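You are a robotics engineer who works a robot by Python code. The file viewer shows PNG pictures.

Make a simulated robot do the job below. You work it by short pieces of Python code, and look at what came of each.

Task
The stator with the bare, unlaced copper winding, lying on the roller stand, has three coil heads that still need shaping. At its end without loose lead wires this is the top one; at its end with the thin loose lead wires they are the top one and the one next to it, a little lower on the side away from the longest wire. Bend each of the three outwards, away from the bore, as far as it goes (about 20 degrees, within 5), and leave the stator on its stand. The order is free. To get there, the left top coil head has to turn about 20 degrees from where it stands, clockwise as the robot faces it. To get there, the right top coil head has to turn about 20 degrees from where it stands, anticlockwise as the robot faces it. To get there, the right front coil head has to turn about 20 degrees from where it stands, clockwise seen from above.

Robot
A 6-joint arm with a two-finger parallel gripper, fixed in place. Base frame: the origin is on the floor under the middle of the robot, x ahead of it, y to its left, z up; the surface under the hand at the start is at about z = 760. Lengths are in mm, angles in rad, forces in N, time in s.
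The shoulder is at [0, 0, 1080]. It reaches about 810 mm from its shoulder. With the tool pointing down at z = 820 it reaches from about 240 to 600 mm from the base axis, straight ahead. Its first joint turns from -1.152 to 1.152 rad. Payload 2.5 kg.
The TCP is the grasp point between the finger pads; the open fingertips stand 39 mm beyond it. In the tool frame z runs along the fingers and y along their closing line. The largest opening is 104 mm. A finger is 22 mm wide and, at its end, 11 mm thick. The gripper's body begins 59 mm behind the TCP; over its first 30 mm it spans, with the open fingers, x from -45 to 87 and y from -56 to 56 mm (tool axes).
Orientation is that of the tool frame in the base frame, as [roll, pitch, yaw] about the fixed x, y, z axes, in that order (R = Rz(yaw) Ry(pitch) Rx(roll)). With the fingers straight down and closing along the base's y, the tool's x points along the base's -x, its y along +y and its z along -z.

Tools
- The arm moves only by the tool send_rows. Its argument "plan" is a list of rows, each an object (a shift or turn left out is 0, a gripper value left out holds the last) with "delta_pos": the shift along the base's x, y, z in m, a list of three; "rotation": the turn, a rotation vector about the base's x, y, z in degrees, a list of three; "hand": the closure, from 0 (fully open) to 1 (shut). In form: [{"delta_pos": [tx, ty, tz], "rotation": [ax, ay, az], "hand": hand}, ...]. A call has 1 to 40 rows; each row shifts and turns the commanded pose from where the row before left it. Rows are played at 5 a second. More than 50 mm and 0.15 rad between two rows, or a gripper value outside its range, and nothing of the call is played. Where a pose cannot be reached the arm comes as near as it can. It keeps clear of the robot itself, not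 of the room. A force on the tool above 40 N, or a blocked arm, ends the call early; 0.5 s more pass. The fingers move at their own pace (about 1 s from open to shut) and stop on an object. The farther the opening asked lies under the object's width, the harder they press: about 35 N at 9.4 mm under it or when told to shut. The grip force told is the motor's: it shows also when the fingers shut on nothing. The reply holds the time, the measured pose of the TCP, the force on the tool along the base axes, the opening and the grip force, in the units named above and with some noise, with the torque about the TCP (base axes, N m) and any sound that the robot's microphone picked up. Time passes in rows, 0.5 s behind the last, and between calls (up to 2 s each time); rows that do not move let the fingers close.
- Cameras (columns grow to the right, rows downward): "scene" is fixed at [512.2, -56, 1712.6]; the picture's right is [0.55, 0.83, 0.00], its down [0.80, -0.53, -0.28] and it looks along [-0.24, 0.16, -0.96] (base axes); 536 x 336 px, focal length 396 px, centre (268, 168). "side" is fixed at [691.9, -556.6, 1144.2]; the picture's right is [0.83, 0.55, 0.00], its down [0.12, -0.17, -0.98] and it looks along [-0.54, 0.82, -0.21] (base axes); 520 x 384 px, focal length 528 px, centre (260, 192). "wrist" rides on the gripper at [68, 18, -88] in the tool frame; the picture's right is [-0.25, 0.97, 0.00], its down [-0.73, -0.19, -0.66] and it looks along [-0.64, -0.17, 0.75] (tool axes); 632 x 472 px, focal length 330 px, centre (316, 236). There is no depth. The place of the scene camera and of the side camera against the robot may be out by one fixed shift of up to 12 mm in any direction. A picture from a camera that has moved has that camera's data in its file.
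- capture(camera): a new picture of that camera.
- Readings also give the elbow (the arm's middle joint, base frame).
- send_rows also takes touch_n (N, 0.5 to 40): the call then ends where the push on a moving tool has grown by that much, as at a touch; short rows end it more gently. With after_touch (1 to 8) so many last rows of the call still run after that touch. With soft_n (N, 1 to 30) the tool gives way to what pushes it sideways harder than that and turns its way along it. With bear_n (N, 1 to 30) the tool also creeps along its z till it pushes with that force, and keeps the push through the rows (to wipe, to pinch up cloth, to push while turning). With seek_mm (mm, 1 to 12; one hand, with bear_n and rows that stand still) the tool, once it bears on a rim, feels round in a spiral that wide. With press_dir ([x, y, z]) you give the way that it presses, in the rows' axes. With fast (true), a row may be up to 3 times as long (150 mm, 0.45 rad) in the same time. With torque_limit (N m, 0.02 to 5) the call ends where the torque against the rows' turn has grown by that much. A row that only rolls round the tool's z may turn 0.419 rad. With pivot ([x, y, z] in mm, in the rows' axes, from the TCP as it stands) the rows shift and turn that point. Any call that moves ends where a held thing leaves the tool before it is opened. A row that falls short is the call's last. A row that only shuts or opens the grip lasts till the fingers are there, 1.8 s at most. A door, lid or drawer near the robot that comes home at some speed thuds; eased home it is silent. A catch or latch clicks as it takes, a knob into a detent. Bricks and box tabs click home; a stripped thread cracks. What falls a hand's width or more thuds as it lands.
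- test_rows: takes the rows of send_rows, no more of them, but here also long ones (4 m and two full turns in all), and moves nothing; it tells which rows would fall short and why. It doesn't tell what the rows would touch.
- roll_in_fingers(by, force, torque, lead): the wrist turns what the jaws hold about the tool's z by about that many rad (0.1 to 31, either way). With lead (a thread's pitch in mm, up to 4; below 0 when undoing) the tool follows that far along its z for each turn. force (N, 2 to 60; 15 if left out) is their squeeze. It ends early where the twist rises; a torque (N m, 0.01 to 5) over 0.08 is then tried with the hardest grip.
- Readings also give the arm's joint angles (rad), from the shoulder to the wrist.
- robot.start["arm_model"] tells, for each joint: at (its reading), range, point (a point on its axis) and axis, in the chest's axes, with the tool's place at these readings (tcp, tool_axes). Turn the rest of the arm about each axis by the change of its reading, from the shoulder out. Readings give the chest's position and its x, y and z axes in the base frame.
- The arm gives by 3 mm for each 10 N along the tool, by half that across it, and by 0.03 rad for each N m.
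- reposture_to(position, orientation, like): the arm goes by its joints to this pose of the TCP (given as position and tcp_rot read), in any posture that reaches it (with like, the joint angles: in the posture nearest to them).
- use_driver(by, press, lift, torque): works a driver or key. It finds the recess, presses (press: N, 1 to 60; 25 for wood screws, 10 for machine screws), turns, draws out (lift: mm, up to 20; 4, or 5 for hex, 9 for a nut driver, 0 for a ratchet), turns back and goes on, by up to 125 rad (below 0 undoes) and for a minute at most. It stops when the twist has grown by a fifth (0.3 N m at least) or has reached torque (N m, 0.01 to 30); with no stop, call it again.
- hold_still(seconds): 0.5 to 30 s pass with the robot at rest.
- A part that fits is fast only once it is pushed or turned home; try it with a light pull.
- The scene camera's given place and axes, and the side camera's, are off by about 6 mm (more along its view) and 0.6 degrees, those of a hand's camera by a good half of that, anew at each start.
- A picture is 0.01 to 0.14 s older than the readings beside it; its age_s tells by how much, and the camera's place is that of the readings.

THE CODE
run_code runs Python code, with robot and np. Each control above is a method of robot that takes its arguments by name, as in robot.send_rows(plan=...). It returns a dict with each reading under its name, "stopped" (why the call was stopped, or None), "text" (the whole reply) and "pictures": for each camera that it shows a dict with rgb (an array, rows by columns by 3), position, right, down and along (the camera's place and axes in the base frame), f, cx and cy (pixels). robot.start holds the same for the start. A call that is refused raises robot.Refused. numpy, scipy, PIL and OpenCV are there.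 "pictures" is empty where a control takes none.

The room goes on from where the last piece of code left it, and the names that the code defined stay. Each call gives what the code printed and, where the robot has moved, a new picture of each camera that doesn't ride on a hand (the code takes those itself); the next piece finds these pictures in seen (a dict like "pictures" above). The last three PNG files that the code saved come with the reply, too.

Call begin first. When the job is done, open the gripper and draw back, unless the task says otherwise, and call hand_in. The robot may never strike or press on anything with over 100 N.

Request:
begin()

```text
The code runs in /workdir/runs/start0.
t: 0.0
position: [377.3, 239.5, 1142.0]
tcp_rot: [3.14, 0.001, 3.141]
wrist_force: [0.3, 0.3, 0.6]
ft_torque: [0.01, 0.03, 0.03]
width: 104.1
finger_force: 0.0
joint angles: [-0.565, 0.476, 0.0, 1.234, -0.524, 1.719, 0.04]
elbow: [150.3, 93.4, 1359.0]
chest position: [-1.1, 0.9, 1079.6]
chest axes: [[1.0, -0.0002, 0.0], [0.0002, 1.0, 0.0], [0.0, 0.0, 1.0]]
at 0 s; pictures: scene, side
```

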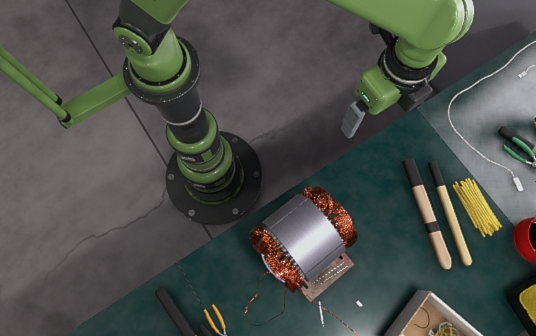

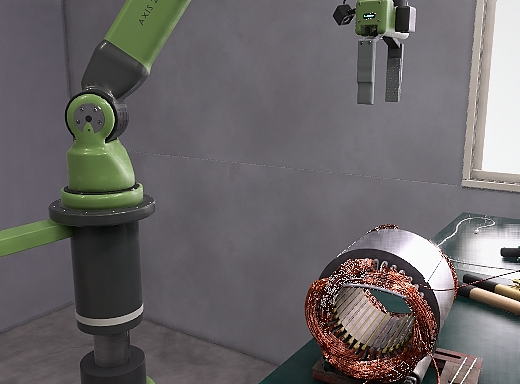

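```python
from PIL import Image
import cv2, json
s=robot.start
print(s.keys())
print(s['arm_model'])
for k,p in s['pictures'].items():
    print(k,{a:b for a,b in p.items() if a!='rgb'})
def save(p,name,sc=2,crop=None):
    im=Image.fromarray(p['rgb'] if isinstance(p,dict) else p)
    if crop: im=im.crop(crop)
    im=im.resize((int(im.width*sc),int(im.height*sc)),Image.LANCZOS); im.save(name)
save(s['pictures']['scene'],'a.png',5,(210,160,400,336))
save(s['pictures']['side'],'b.png',5,(280,200,520,384))
r=robot.capture(camera='wrist'); print(r.keys()); save(r['pictures']['wrist'],'c.png',2)
print({a:b for a,b in r['pictures']['wrist'].items() if a!='rgb'})
```

```text
dict_keys(['stopped', 'text', 't', 'position', 'tcp_rot', 'wrist_force', 'ft_torque', 'width', 'finger_force', 'joint angles', 'elbow', 'chest position', 'chest axes', 'pictures', 'arm_model'])
{'at': [-0.56479, 0.4763, 0.0, 1.23412, -0.52412, 1.71828, 0.03962], 'range': [[-1.11701, 1.11701], [-1.46608, 2.05949], [0.0, 0.0], [0.03491, 2.56563], [-2.86234, 2.86234], [-2.86234, 2.86234], [-3.00197, 3.00197]], 'point': [[0.0, 0.0, -115.0], [0.0, 0.0, 0.0], [38.3, 24.3, 88.0], [148.3, 94.0, 280.7], [223.8, 141.8, 295.8], [377.4, 239.2, 270.2], [377.4, 239.3, 206.2]], 'axis': [[0.0, 0.0, -1.0], [-0.5353, 0.8447, 0.0], [0.0, 0.0, 0.0], [-0.5353, 0.8447, 0.0], [0.8365, 0.5301, -0.1392], [-0.0339, 0.8661, -0.4987], [-0.0001, 0.0016, -1.0]], 'slides': [False, False, False, False, False, False, False], 'tcp': [377.4, 239.5, 61.8], 'tool_axes': [[-1.0, 0.0005, 0.0001], [0.0005, 1.0, 0.0016], [-0.0001, 0.0016, -1.0]]}
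scene {'position': array([ 512.2,  -56. , 1712.6]), 'right': array([0.5505, 0.8348, 0.    ]), 'down': array([ 0.8009, -0.5282, -0.2821]), 'along': array([-0.2355,  0.1553, -0.9594]), 'f': 395.7, 'cx': 268.0, 'cy': 168.0, 'age_s': 0.035}
wrist {'position': array([ 310.2,  257.9, 1230.1]), 'right': array([0.2547, 0.967 , 0.002 ]), 'down': array([ 0.7291, -0.1934,  0.6565]), 'along': array([ 0.6353, -0.1656, -0.7543]), 'f': 330.0, 'cx': 316.0, 'cy': 236.0, 'age_s': 0.034}
side {'position': array([ 691.9, -556.6, 1144.2]), 'right': array([0.8347, 0.5507, 0.    ]), 'down': array([ 0.1153, -0.1747, -0.9778]), 'along': array([-0.5385,  0.8162, -0.2093]), 'f': 527.5, 'cx': 260.0, 'cy': 192.0, 'age_s': 0.034}
dict_keys(['stopped', 'text', 'taken', 'pictures'])
{'position': array([ 310.2,  257.9, 1230.1]), 'right': array([0.2547, 0.967 , 0.002 ]), 'down': array([ 0.7291, -0.1934,  0.6565]), 'along': array([ 0.6353, -0.1656, -0.7543]), 'f': 330.0, 'cx': 316.0, 'cy': 236.0, 'age_s': 0.034}
at 0 s; pictures: a.png, b.png, c.png
```

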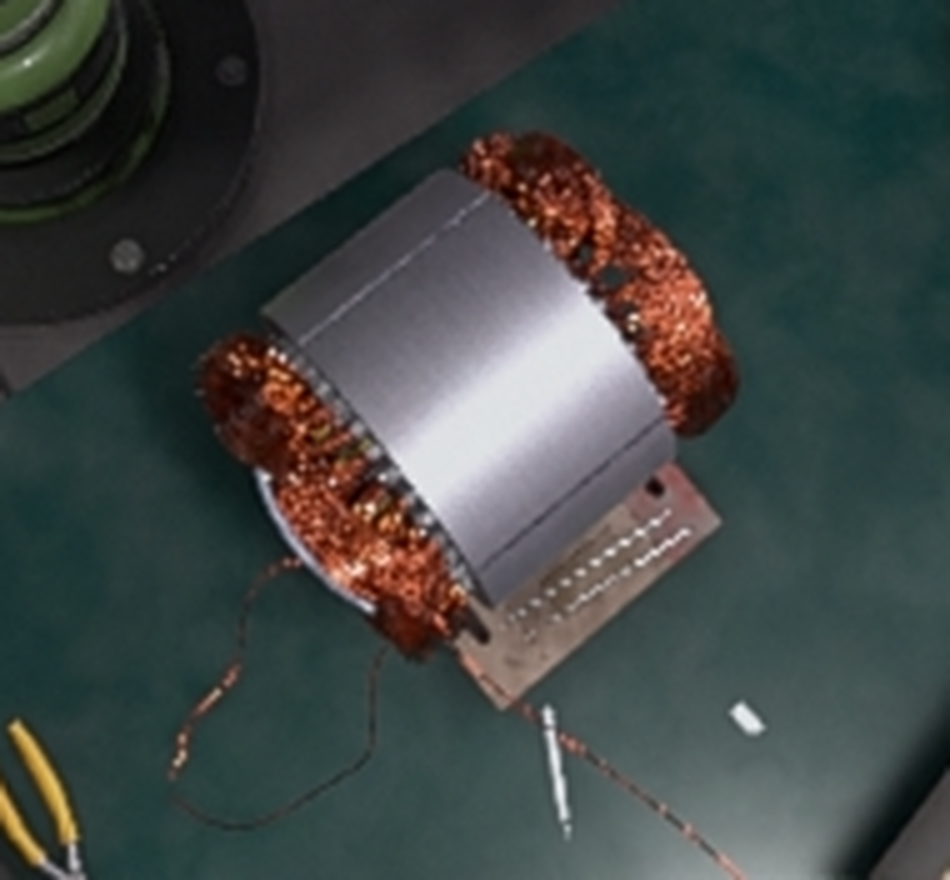

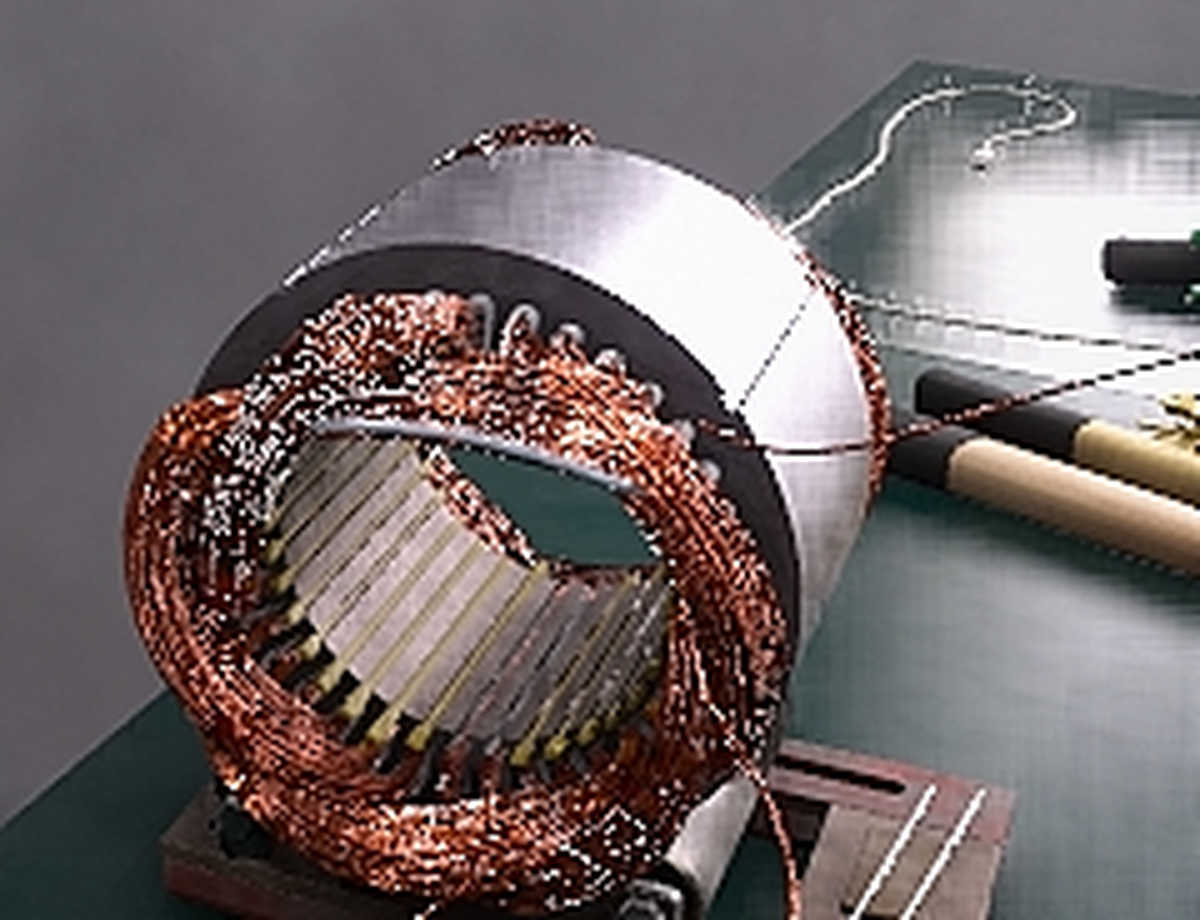

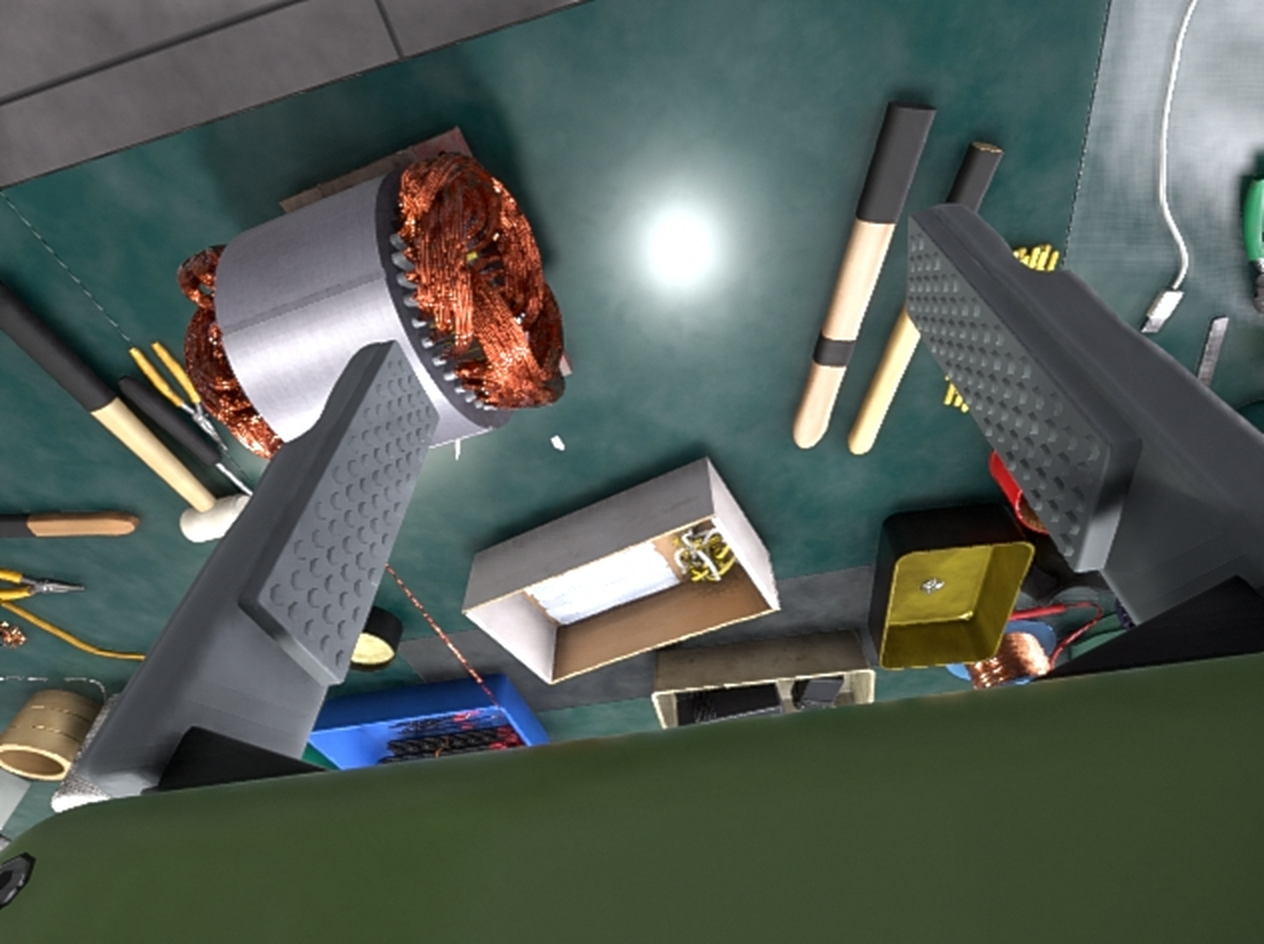

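```python
from scipy.spatial.transform import Rotation as Rot
import pickle
state={'p':np.array(s['position'],float),'R':Rot.from_euler('xyz',s['tcp_rot']).as_matrix()}
def upd(r):
    state['p']=np.array(r['position'],float); state['R']=Rot.from_euler('xyz',r['tcp_rot']).as_matrix(); state['r']=r
def brief(r):
    print('t',r['t'],'pos',r['position'],'rot',r['tcp_rot'],'F',r['wrist_force'],'T',r['ft_torque'],'w',r['width'],'ff',r['finger_force'],'stop',r['stopped'])
    print('   q',r['joint angles'],'elbow',r['elbow'])
def rows_to(p,R,p0=None,R0=None,step=30,ang=0.12,hand=None):
    p0=state['p'] if p0 is None else p0; R0=state['R'] if R0 is None else R0
    d=np.array(p,float)-p0; rv=Rot.from_matrix(R@R0.T).as_rotvec()
    n=int(max(1,np.ceil(np.linalg.norm(d)/step),np.ceil(np.linalg.norm(rv)/ang)))
    row={'delta_pos':list(map(float,d/n/1000)),'rotation':list(map(float,np.degrees(rv)/n))}
    if hand is not None: row['hand']=hand
    return [dict(row) for _ in range(n)]
def go(p,R=None,step=30,ang=0.12,hand=None,verbose=True,**kw):
    R=state['R'] if R is None else R
    rows=rows_to(p,R,step=step,ang=ang,hand=hand)
    for i in range(0,len(rows),40):
        r=robot.send_rows(plan=rows[i:i+40],**kw); upd(r)
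        if r['stopped']: break
    if verbose: brief(r)
    return r
def test(p,R,p0=None,R0=None):
    rows=rows_to(p,R,p0,R0,step=45,ang=0.14)
    r=robot.test_rows(plan=rows[:40]); print(r['text']); return r
def frame(z,xhint):
    z=np.array(z,float); z/=np.linalg.norm(z); x=np.array(xhint,float); x=x-z*(x@z); x/=np.linalg.norm(x)
    return np.column_stack([x,np.cross(z,x),z])
def ray(p,u,v):
    d=p['along']+p['right']*(u-p['cx'])/p['f']+p['down']*(v-p['cy'])/p['f']; return p['position'],d/np.linalg.norm(d)
def proj(p,X):
    d=np.atleast_2d(X)-p['position']; z=d@p['along']
    return np.column_stack([p['cx']+p['f']*(d@p['right'])/z,p['cy']+p['f']*(d@p['down'])/z])
def tri(obs):
    A=np.zeros((3,3));b=np.zeros(3);L=[]
    for p,u,v in obs:
        o,d=ray(p,u,v);M=np.eye(3)-np.outer(d,d);A+=M;b+=M@o;L.append((o,M))
    X=np.linalg.solve(A,b); return X,[round(float(np.linalg.norm(M@(X-o))),1) for o,M in L]
def atz(p,u,v,z):
    o,d=ray(p,u,v); return o+d*(z-o[2])/d[2]
pics={'scene0':s['pictures']['scene'],'side0':s['pictures']['side'],'w0':r['pictures']['wrist']}
def cap(name,cam='wrist'):
    pics[name]=robot.capture(camera=cam)['pictures'][cam]; return pics[name]
sc,sd,w0=pics['scene0'],pics['side0'],pics['w0']
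# groove ends
print(tri([(sc,210+480/5,160+570/5),(sd,280+738/5,200+410/5)]))
print(tri([(sc,210+668/5,160+420/5),(sd,280+815/5,200+290/5)]))
print(tri([(sc,210+300/5,160+342/5),(sd,280+285/5,200+285/5),(w0,232/2,335/2)]))
print(tri([(sc,210+492/5,160+193/5),(w0,385/2,277/2)]))
print(tri([(sc,210+720/5,160+520/5),(sd,280+1015/5,200+792/5)]))
print(tri([(sc,210+330/5,160+575/5),(sd,280+470/5,200+435/5)]))
```

```text
(array([538.59781894,  16.56755869, 919.62330004]), [2.0, 2.0])
(array([531.73806896, 111.31590579, 919.21601675]), [1.2, 1.2])
(array([426.23245598,  10.9180534 , 926.17727993]), [5.1, 5.4, 4.5])
(array([416.79140149, 104.80019431, 920.33940152]), [0.8, 0.8])
(array([585.66332277, 132.9840277 , 784.38108714]), [2.7, 2.7])
(array([502.05268113, -35.18361874, 922.52983367]), [4.5, 4.5])
at 0 s; pictures: none, as the robot has not moved
```

```python
am=s['arm_model']; AT=np.array(am['at']); CH=np.array([0,0,1080.])
def fk(q):
    Rm=np.eye(3); t=np.zeros(3); pts=[]
    for i in range(7):
        a=np.array(am['axis'][i]); P=np.array(am['point'][i])
        pts.append(Rm@P+t+CH)
        if np.linalg.norm(a)<.5: continue
        Ri=Rot.from_rotvec(a/np.linalg.norm(a)*(q[i]-AT[i])).as_matrix()
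        t=Rm@(P-Ri@P)+t; Rm=Rm@Ri
    return Rm@np.array(am['tcp'])+t+CH, Rm@np.array(am['tool_axes']).T, pts
from scipy.optimize import least_squares
rng=np.array(am['range']); idx=[0,1,3,4,5,6]
def ik(p,R,q0):
    def f(x):
        q=np.zeros(7);q[idx]=x;P,Q,_=fk(q)
        return np.r_[(P-p)/100,Rot.from_matrix(Q@R.T).as_rotvec()]
    x0=np.clip(np.array(q0)[idx],rng[idx,0]+1e-3,rng[idx,1]-1e-3)
    o=least_squares(f,x0,bounds=(rng[idx,0],rng[idx,1]));q=np.zeros(7);q[idx]=o.x
    return q,np.linalg.norm(o.fun)
def path_ik(p,R,p0=None,R0=None,q0=None,n=12,show=False):
    p0=state['p'] if p0 is None else p0; R0=state['R'] if R0 is None else R0
    q=np.array(state['r']['joint angles'] if q0 is None else q0)
    rv=Rot.from_matrix(R@R0.T).as_rotvec(); worst=0
    for k in range(1,n+1):
        q,e=ik(p0+(np.array(p)-p0)*k/n,Rot.from_rotvec(rv*k/n).as_matrix()@R0,q); worst=max(worst,e)
        if show: print(np.round(q,2),round(e,3))
    return q,worst
state['r']=s
def Rl(tilt,xs=-1,yaw=5):  # left end: tool points to -y, tilted down
    z=np.array([np.sin(np.radians(yaw))*np.cos(np.radians(tilt)),-np.cos(np.radians(yaw))*np.cos(np.radians(tilt)),-np.sin(np.radians(tilt))])
    return frame(z,[xs*np.cos(np.radians(yaw)),xs*np.sin(np.radians(yaw)),0])
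for p,R in [([450,260,1000],Rl(45)),([450,230,930],Rl(25)),([470,160,920],Rl(15)),([470,160,920],Rl(30))]:
    q,e=path_ik(p,R); print(p,np.round(q,2),round(e,3))
```

```text
[450, 260, 1000] [-0.75  1.31  0.    0.33 -1.7   2.58 -0.5 ] 0.0
[450, 230, 930] [-0.77  1.59  0.    0.18 -2.19  2.83 -0.74] 0.015
[470, 160, 920] [-0.67  1.47  0.    0.62 -1.98  2.46 -0.25] 0.0
[470, 160, 920] [-0.64  1.29  0.    0.85 -1.54  2.08  0.05] 0.0
at 0 s; pictures: none, as the robot has not moved
```

```python
test([450,215,1000],Rl(45))
r=go([450,215,1000],Rl(45))
save(cap('L1'),'a.png',2)
```

```text
every row is in reach
t 1.9 pos [449.0, 214.8, 999.4] rot [-2.357, 0.0, -3.058] F [-0.7, -0.5, 0.1] T [0.0, -0.01, -0.01] w 104.1 ff 0.0 stop None
   q [-0.695, 1.08, 0.0, 0.833, -1.356, 2.124, -0.056] elbow [232.4, 192.6, 1212.1]
at 2 s; pictures: scene, side, a.png
```

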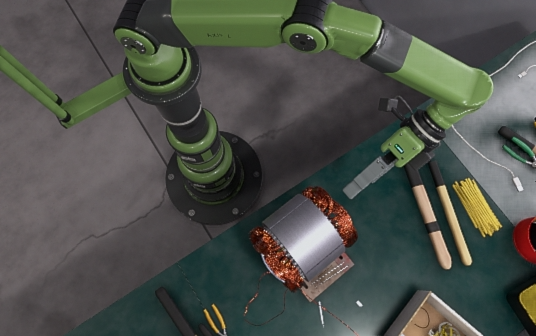

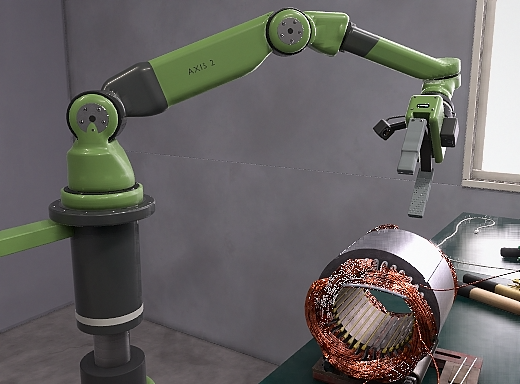

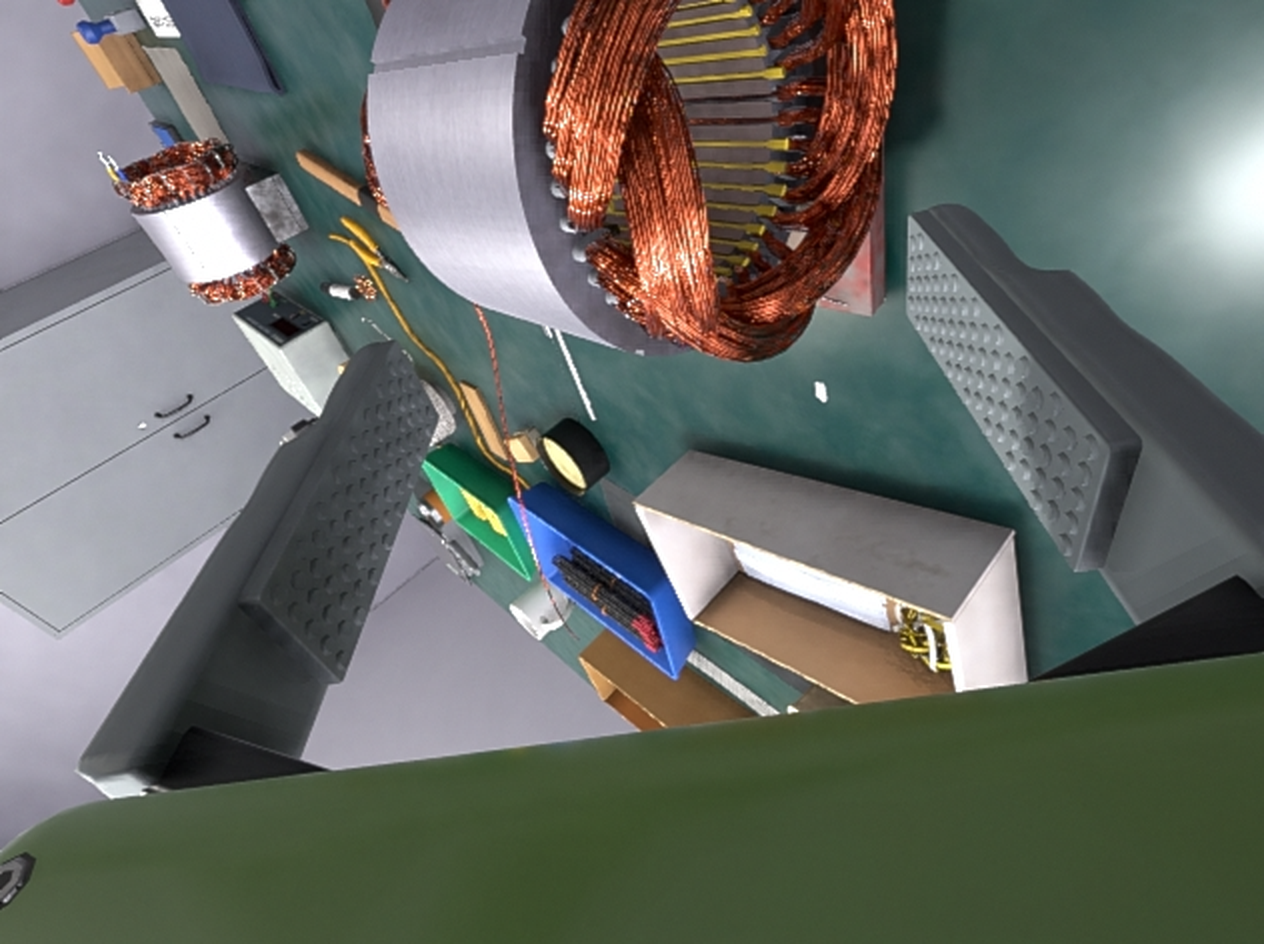

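```python
def view(p,target,name=None,f=900,size=(1000,900),up=(0,0,1)):
    o=p['position']; a=np.array(target,float)-o; a/=np.linalg.norm(a)
    rt=np.cross(a,up); rt/=np.linalg.norm(rt); dn=np.cross(a,rt)
    W,H=size; K2=np.array([[f,0,W/2],[0,f,H/2],[0,0,1]]); K1=np.array([[p['f'],0,p['cx']-.5],[0,p['f'],p['cy']-.5],[0,0,1]])
    R1=np.array([p['right'],p['down'],p['along']]); R2=np.array([rt,dn,a])
    Hm=K1@R1@R2.T@np.linalg.inv(K2)
    img=cv2.warpPerspective(p['rgb'],Hm,(W,H),flags=cv2.INTER_CUBIC|cv2.WARP_INVERSE_MAP)
    v={'rgb':img,'position':o,'right':rt,'down':dn,'along':a,'f':f,'cx':W/2,'cy':H/2}
    if name: Image.fromarray(img).save(name)
    return v
R=frame(Rl(50)[:,2],[0,0,-1])
q,e=path_ik([462,235,930],R); print(np.round(q,2),e)
test([462,235,930],R)
go([450,235,1000],R)
save(cap('L2'),'a.png',2)
r=go([462,235,930],R)
cap('L3'); V={}
V['L3']=view(pics['L3'],[470,130,880],'b.png')
V['L2']=view(pics['L2'],[470,130,880],'a.png')
```

```text
[-0.69  1.23  0.    0.71 -1.22  1.99  1.6 ] 7.295959996127478e-10
every row is in reach
t 5.2 pos [449.0, 234.7, 998.8] rot [3.14, 0.697, 1.66] F [-0.2, 0.0, -0.2] T [-0.04, 0.01, 0.0] w 104.1 ff 0.1 stop None
   q [-0.7, 1.089, 0.0, 0.764, -1.29, 2.117, 1.496] elbow [232.5, 197.2, 1208.9]
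t 6.3 pos [464.0, 234.1, 932.2] rot [-3.139, 0.7, 1.653] F [0.1, -0.2, 0.3] T [0.02, 0.02, -0.02] w 104.1 ff 0.1 stop None
   q [-0.682, 1.243, 0.0, 0.686, -1.234, 2.019, 1.583] elbow [248.5, 205.1, 1159.7]
at 6 s; pictures: scene, side, b.png, a.png
```

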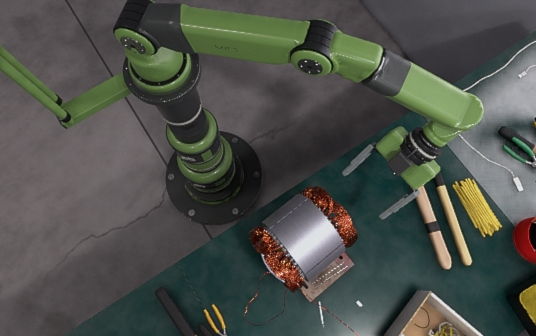

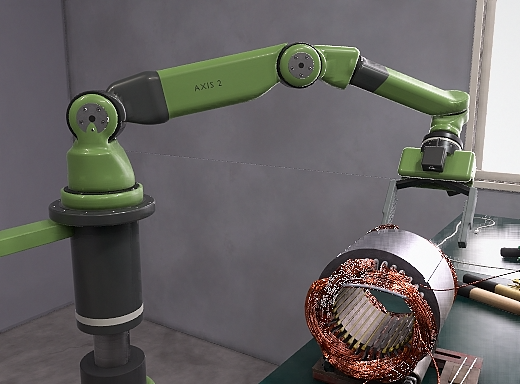

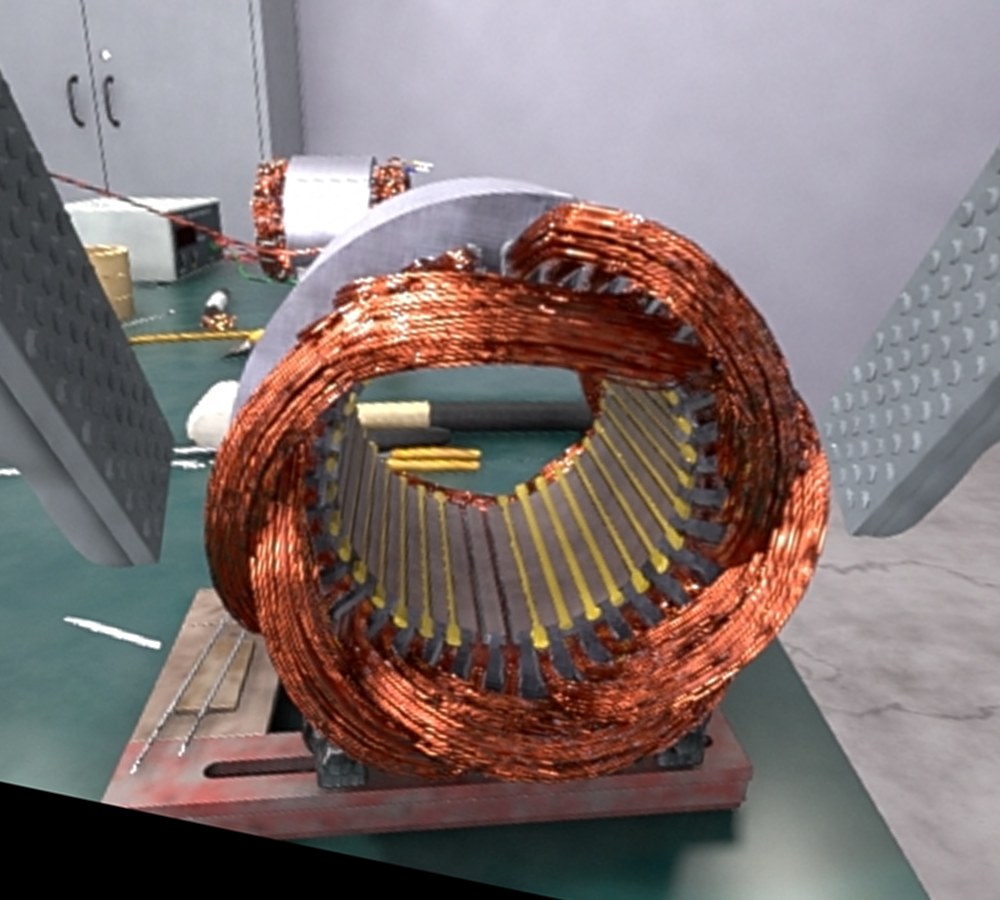

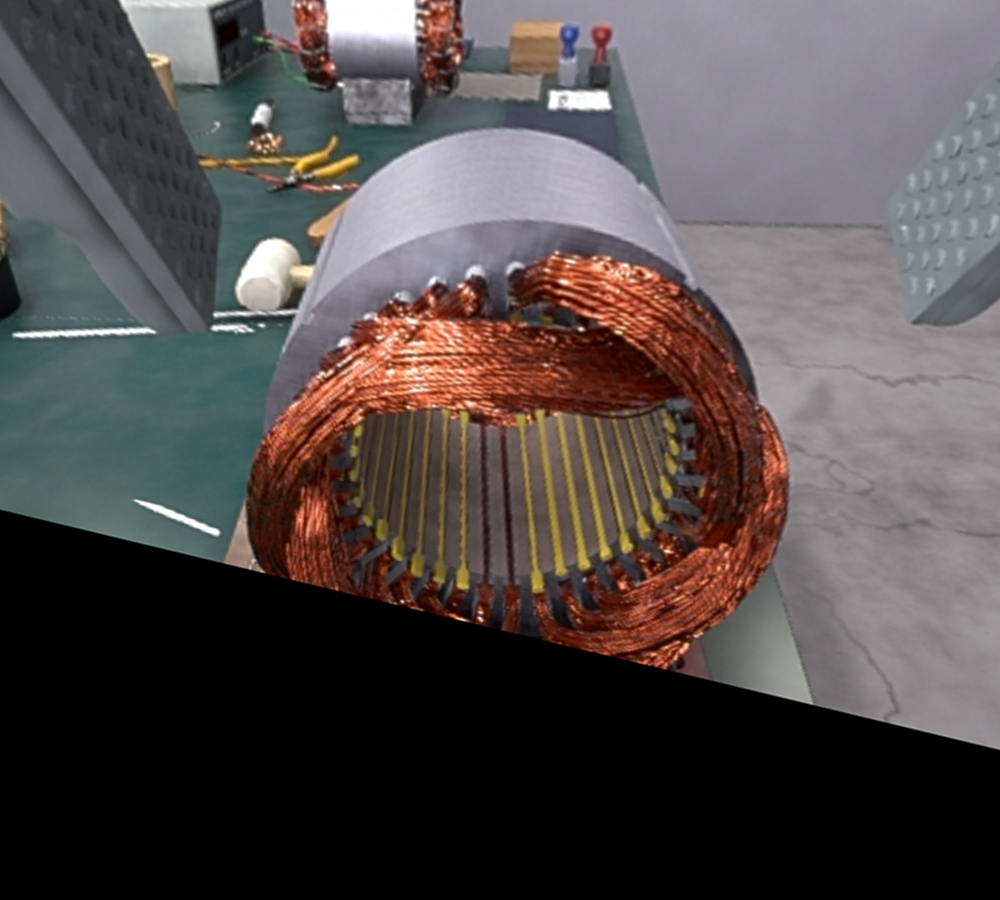

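```python
r=go([462,235,865],R)
cap('L4'); V['L4']=view(pics['L4'],[470,130,870],'a.png')
print(V['L4']['position'],V['L3']['position'],V['L2']['position'])
```

```text
t 7.4 pos [462.0, 233.1, 865.3] rot [3.141, 0.702, 1.664] F [0.3, 1.4, -1.0] T [0.0, 0.04, -0.03] w 104.1 ff 0.1 stop None
   q [-0.684, 1.361, 0.0, 0.675, -1.164, 1.878, 1.707] elbow [256.7, 204.8, 1120.0]
[471.7 345.  887.6] [473.  343.8 954.6] [ 458.1  346.6 1022.6]
at 7 s; pictures: scene, side, a.png
```

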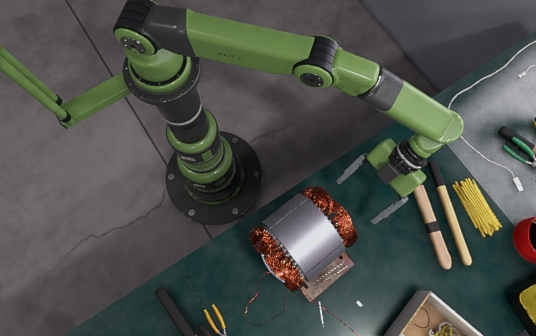

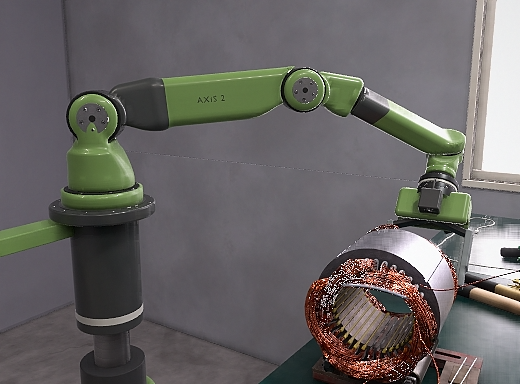

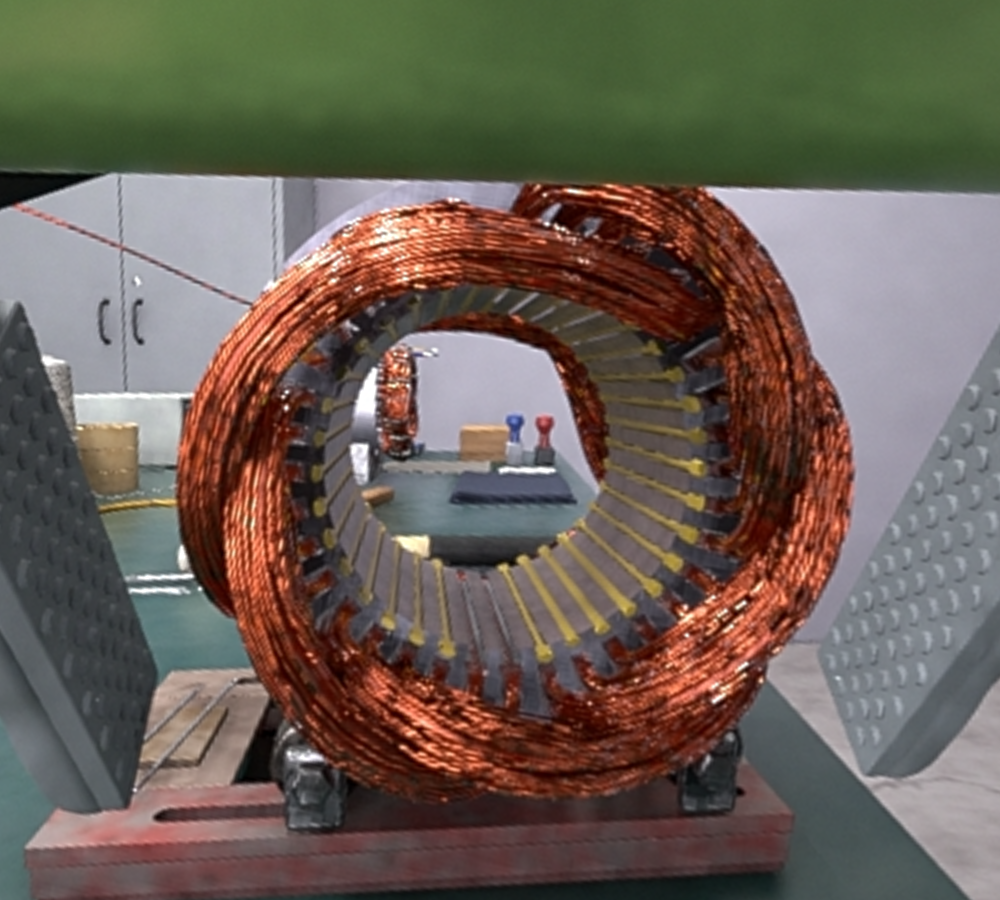

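```python
a,b,c=V['L4'],V['L3'],V['L2']
print(tri([(a,447,650),(b,453,637),(c,463,581)]))
print(tri([(a,543,653),(b,541,640),(c,537,583)]))
print(tri([(a,416,637),(b,427,628),(c,440,574)]))
print(tri([(a,437,562),(b,441,497)]))
print(tri([(a,503,566),(b,505,498)]))
print('stand',tri([(a,792,815),(b,752,768)]),tri([(a,25,850),(b,103,803)]))
near=[(320,438),(319,468),(320,508),(329,538),(344,570),(367,597),(389,622),(416,637),(447,650),(543,653),(571,638),(601,626),(628,609),(655,588),(676,563),(691,535),(697,500),(697,467),(693,405),(678,375),(655,347),(327,405)]
def onplane(p,u,v,P0,n):
    o,d=ray(p,u,v); return o+d*((P0-o)@n)/(d@n)
def fitc(P):
    A=np.column_stack([2*P,np.ones(len(P))]); x=np.linalg.lstsq(A,(P**2).sum(1),rcond=None)[0]; return x[:2],np.sqrt(x[2]+x[:2]@x[:2])
yaw=np.radians(4.5); ax=np.array([-np.sin(yaw),np.cos(yaw),0]); ex=np.array([np.cos(yaw),np.sin(yaw),0]); ez=np.array([0,0,1.])
P0=tri([(a,447,650),(b,453,637),(c,463,581)])[0]
P=np.array([onplane(a,u,v,P0,ax) for u,v in near]); cc,rr=fitc(np.column_stack([(P-P0)@ex,P[:,2]])); print(P0+ex*cc[0]+ez*(cc[1]-P0[2]),rr)
```

```text
(array([483.52331086, 115.2677197 , 816.78192549]), [0.3, 0.7, 0.4])
(array([458.17457649, 113.51648272, 815.13481699]), [0.4, 0.4, 0.1])
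(array([491.15538725, 116.54288366, 820.61835166]), [0.6, 0.7, 0.3])
(array([492.50099415,   7.58663914, 817.33299658]), [0.5, 0.5])
(array([467.00111964,   2.63009298, 814.70974866]), [0.8, 0.8])
stand (array([393.11615552, 117.84691101, 772.75960397]), [0.1, 0.1]) (array([587.5442735 , 127.57037528, 769.74594735]), [1.2, 1.2])
[466.98558024 113.96617208 863.78288462] 49.6308450433448
at 7 s; pictures: none, as the robot has not moved
```

```python
yaw=np.radians(4.7); ax=np.array([-np.sin(yaw),np.cos(yaw),0]); ex=np.array([np.cos(yaw),np.sin(yaw),0])
CL=np.array([467,114,864.])
def loc(X,C=None): 
    C=CL if C is None else C
    return np.round(np.array([(X-C)@ex,(X-C)@ax,(X-C)@ez]),1)
go([462,235,1030],R)
Rd=frame([0,0,-1],[-1,0,0])
R2=frame([-np.sin(.35),0,-np.cos(.35)],[-1,0,0])
q,e=path_ik([465,140,1030],R2); print(np.round(q,2),e)
go([465,140,1030],R2)
cap('L5'); V['L5']=view(pics['L5'],[468,130,900],'a.png',up=(1,0,0)); print(V['L5']['position'])
```

```text
t 9.3 pos [463.3, 236.0, 1028.8] rot [3.139, 0.694, 1.654] F [-0.6, 0.3, 0.8] T [-0.01, 0.01, 0.02] w 104.1 ff 0.1 stop None
   q [-0.684, 1.138, 0.0, 0.548, -1.445, 2.335, 1.258] elbow [242.5, 196.4, 1191.5]
[-0.26  0.95  0.    0.81 -0.65  2.13 -0.48] 5.364296934079666e-10
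t 12.8 pos [463.0, 143.4, 1030.7] rot [3.139, -0.35, -3.132] F [-0.1, -0.6, -0.4] T [0.01, -0.01, 0.01] w 104.1 ff 0.0 stop None
   q [-0.264, 0.951, 0.0, 0.808, -0.648, 2.133, -0.485] elbow [275.4, 73.7, 1247.7]
[ 429.8  161.6 1134.4]
at 13 s; pictures: scene, side, a.png
```

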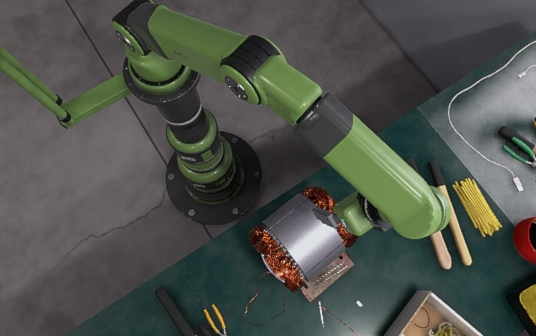

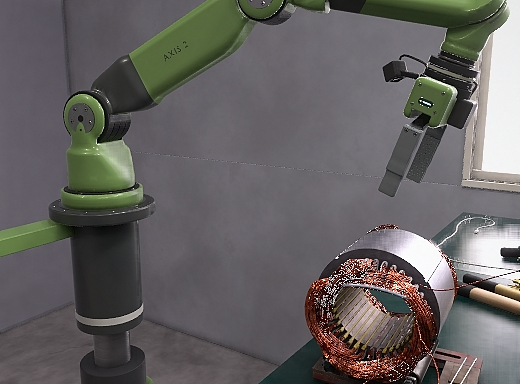

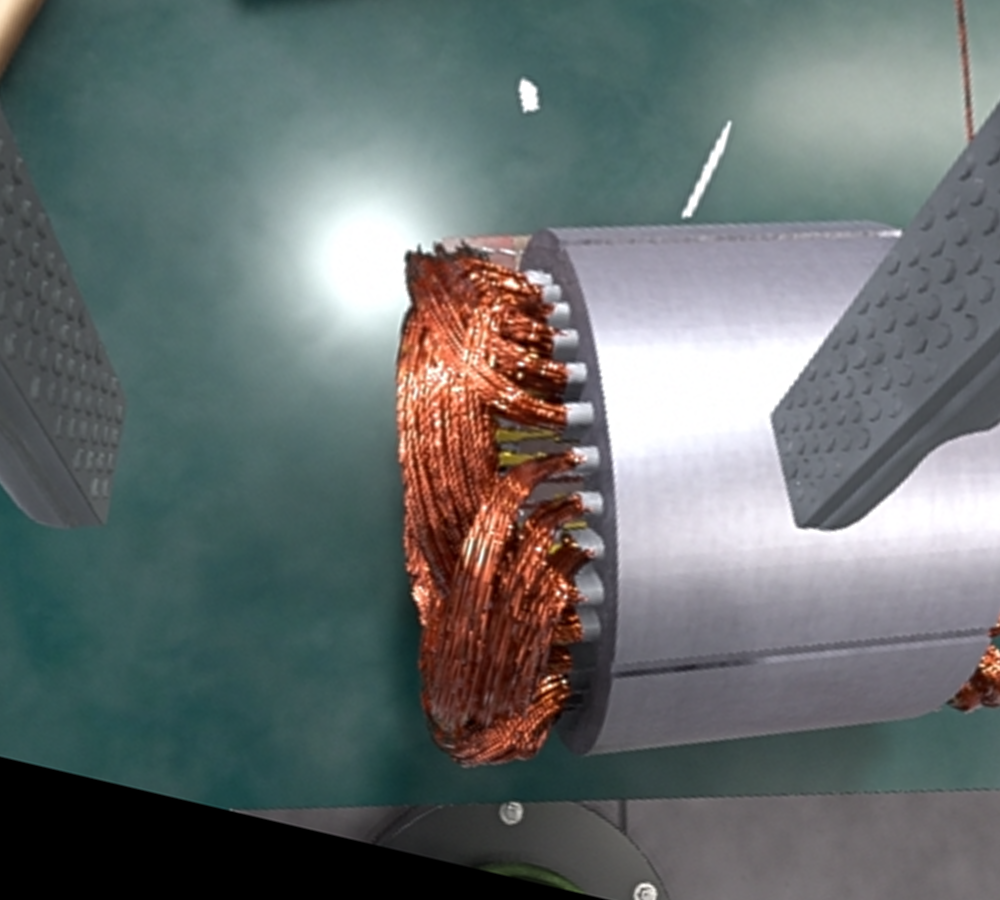

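```python
def L2W(l,C=None):
    C=CL if C is None else C
    return C+l[0]*ex+l[1]*ax+l[2]*ez
for k in ['L4','L3','L2','L5']:
    print(k,loc(V[k]['position']), np.round(proj(V[k],[L2W([0,30,50]),L2W([0,0,0]),L2W([20,30,50]),L2W([-20,30,50])])).tolist())
def line(k,u,v,ys=(10,20,30,40)):
    print(k,(u,v),[loc(onplane(V[k],u,v,CL+ax*y,ax)).tolist() for y in ys])
line('L4',495,285);line('L3',500,365);line('L2',500,413)
line('L4',495,208);line('L3',500,278);line('L2',500,322)
for u,v in [(398,430),(400,460),(497,445),(592,412),(565,412),(608,450)]:
    print((u,v),[loc(atz(V['L5'],u,v,z)).tolist() for z in (905,920,935,946)])
```

```text
L4 [ 23.6 229.8  23.6] [[525.0, 256.0], [511.0, 468.0], [434.0, 255.0], [615.0, 257.0]]
L3 [ 24.8 228.5  90.6] [[525.0, 327.0], [510.0, 486.0], [436.0, 329.0], [613.0, 326.0]]
L2 [ 10.2 232.5 158.6] [[518.0, 369.0], [512.0, 465.0], [440.0, 370.0], [597.0, 368.0]]
L5 [-33.2  50.5 270.4] [[452.0, 454.0], [536.0, 473.0], [446.0, 375.0], [458.0, 534.0]]
L4 (495, 285) [[5.0, 10.0, 45.7], [5.8, 20.0, 44.7], [6.7, 30.0, 43.6], [7.5, 40.0, 42.6]]
L3 (500, 365) [[3.8, 10.0, 36.5], [4.7, 20.0, 39.0], [5.7, 30.0, 41.5], [6.6, 40.0, 43.9]]
L2 (500, 413) [[4.1, 10.0, 25.0], [4.4, 20.0, 31.0], [4.7, 30.0, 37.0], [5.0, 40.0, 43.0]]
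L4 (495, 208) [[5.0, 10.0, 64.0], [5.8, 20.0, 62.1], [6.7, 30.0, 60.3], [7.5, 40.0, 58.5]]
L3 (500, 278) [[3.8, 10.0, 58.1], [4.7, 20.0, 59.6], [5.7, 30.0, 61.1], [6.6, 40.0, 62.6]]
L2 (500, 322) [[4.1, 10.0, 53.7], [4.4, 20.0, 58.4], [4.7, 30.0, 63.1], [5.0, 40.0, 67.9]]
(398, 430) [[8.4, 42.6, 41.0], [5.6, 43.1, 56.0], [2.9, 43.7, 71.0], [0.9, 44.0, 82.0]]
(400, 460) [[0.5, 42.6, 41.0], [-1.7, 43.1, 56.0], [-3.9, 43.7, 71.0], [-5.5, 44.0, 82.0]]
(497, 445) [[2.9, 17.3, 41.0], [0.6, 19.5, 56.0], [-1.8, 21.6, 71.0], [-3.5, 23.2, 82.0]]
(592, 412) [[10.3, -8.9, 41.0], [7.4, -5.0, 56.0], [4.6, -1.1, 71.0], [2.5, 1.7, 82.0]]
(565, 412) [[10.7, -1.6, 41.0], [7.8, 1.8, 56.0], [4.9, 5.2, 71.0], [2.8, 7.7, 82.0]]
(608, 450) [[-0.2, -12.2, 41.0], [-2.4, -8.1, 56.0], [-4.5, -4.0, 71.0], [-6.1, -1.0, 82.0]]
at 13 s; pictures: none, as the robot has not moved
```

```python
def zr(t,yw=0):
    h=ax*np.cos(np.radians(yw))+ex*np.sin(np.radians(yw))
    return h*np.cos(np.radians(t))-ez*np.sin(np.radians(t))
go([475,-40,1030],R2)
cap('R5'); V['R5']=view(pics['R5'],[478,-15,900],'a.png',up=(1,0,0)); print(V['R5']['position'])
RR=frame(zr(50),[0,0,-1])
q,e=path_ik([490,-120,1000],RR); print(np.round(q,2),e)
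q2,e=path_ik([490,-120,865],RR,[490,-120,1000],RR,q); print(np.round(q2,2),e)
test([490,-120,1000],RR)
```

```text
t 14.6 pos [474.4, -41.0, 1028.2] rot [3.138, -0.349, 3.141] F [0.5, -0.4, 0.0] T [0.02, -0.01, -0.02] w 104.1 ff 0.1 stop None
   q [0.075, 0.918, 0.0, 0.881, -0.731, 2.087, -0.782] elbow [278.9, -18.1, 1260.5]
[ 441.2  -23.3 1133.8]
[ 0.47  1.04  0.    0.88 -0.08  2.   -2.87] 3.099778375049742e-09
[ 0.47  1.26  0.    0.91  0.07  1.7  -2.87] 3.2920805411526663e-09
every row is in reach
at 15 s; pictures: scene, side, a.png
```

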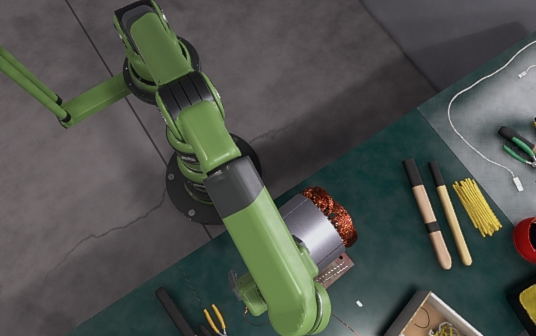

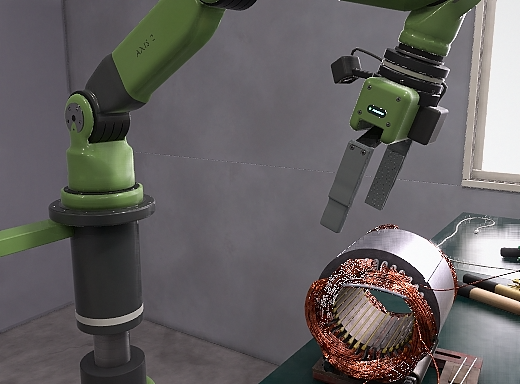

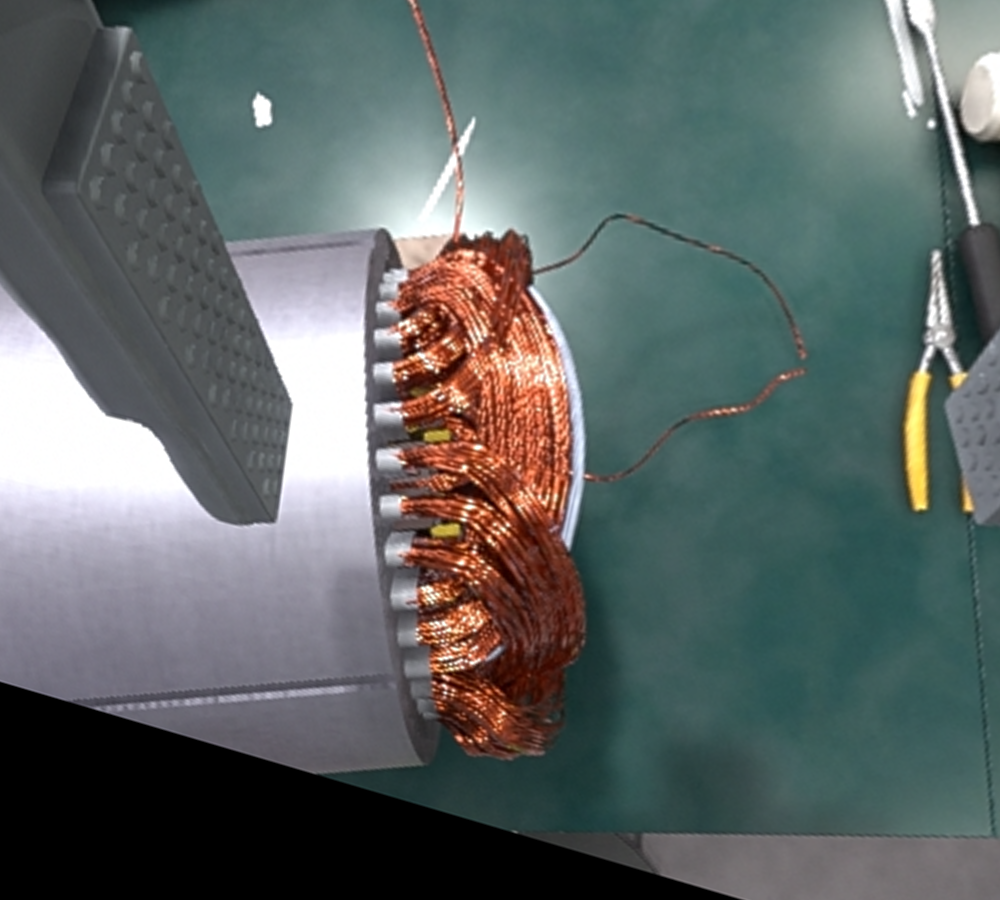

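```python
go([490,-120,1000],RR)
cap('R2'); V['R2']=view(pics['R2'],[478,-15,880],'a.png')
go([485,-120,930],RR)
cap('R3'); V['R3']=view(pics['R3'],[478,-15,880],'b.png')
```

```text
t 18.3 pos [491.8, -121.1, 1000.6] rot [-3.133, 0.699, -1.488] F [0.1, 0.1, -0.7] T [0.02, 0.01, 0.01] w 104.1 ff 0.0 stop None
   q [0.471, 1.038, 0.0, 0.869, -0.072, 1.995, -2.864] elbow [265.8, -135.4, 1223.0]
t 19.4 pos [486.4, -120.0, 928.6] rot [3.135, 0.696, -1.49] F [-1.0, -0.2, 0.3] T [-0.02, -0.02, -0.03] w 104.1 ff 0.1 stop None
   q [0.471, 1.129, 0.0, 0.949, 0.01, 1.808, -2.864] elbow [274.9, -141.1, 1195.7]
at 19 s; pictures: scene, side, a.png, b.png
```

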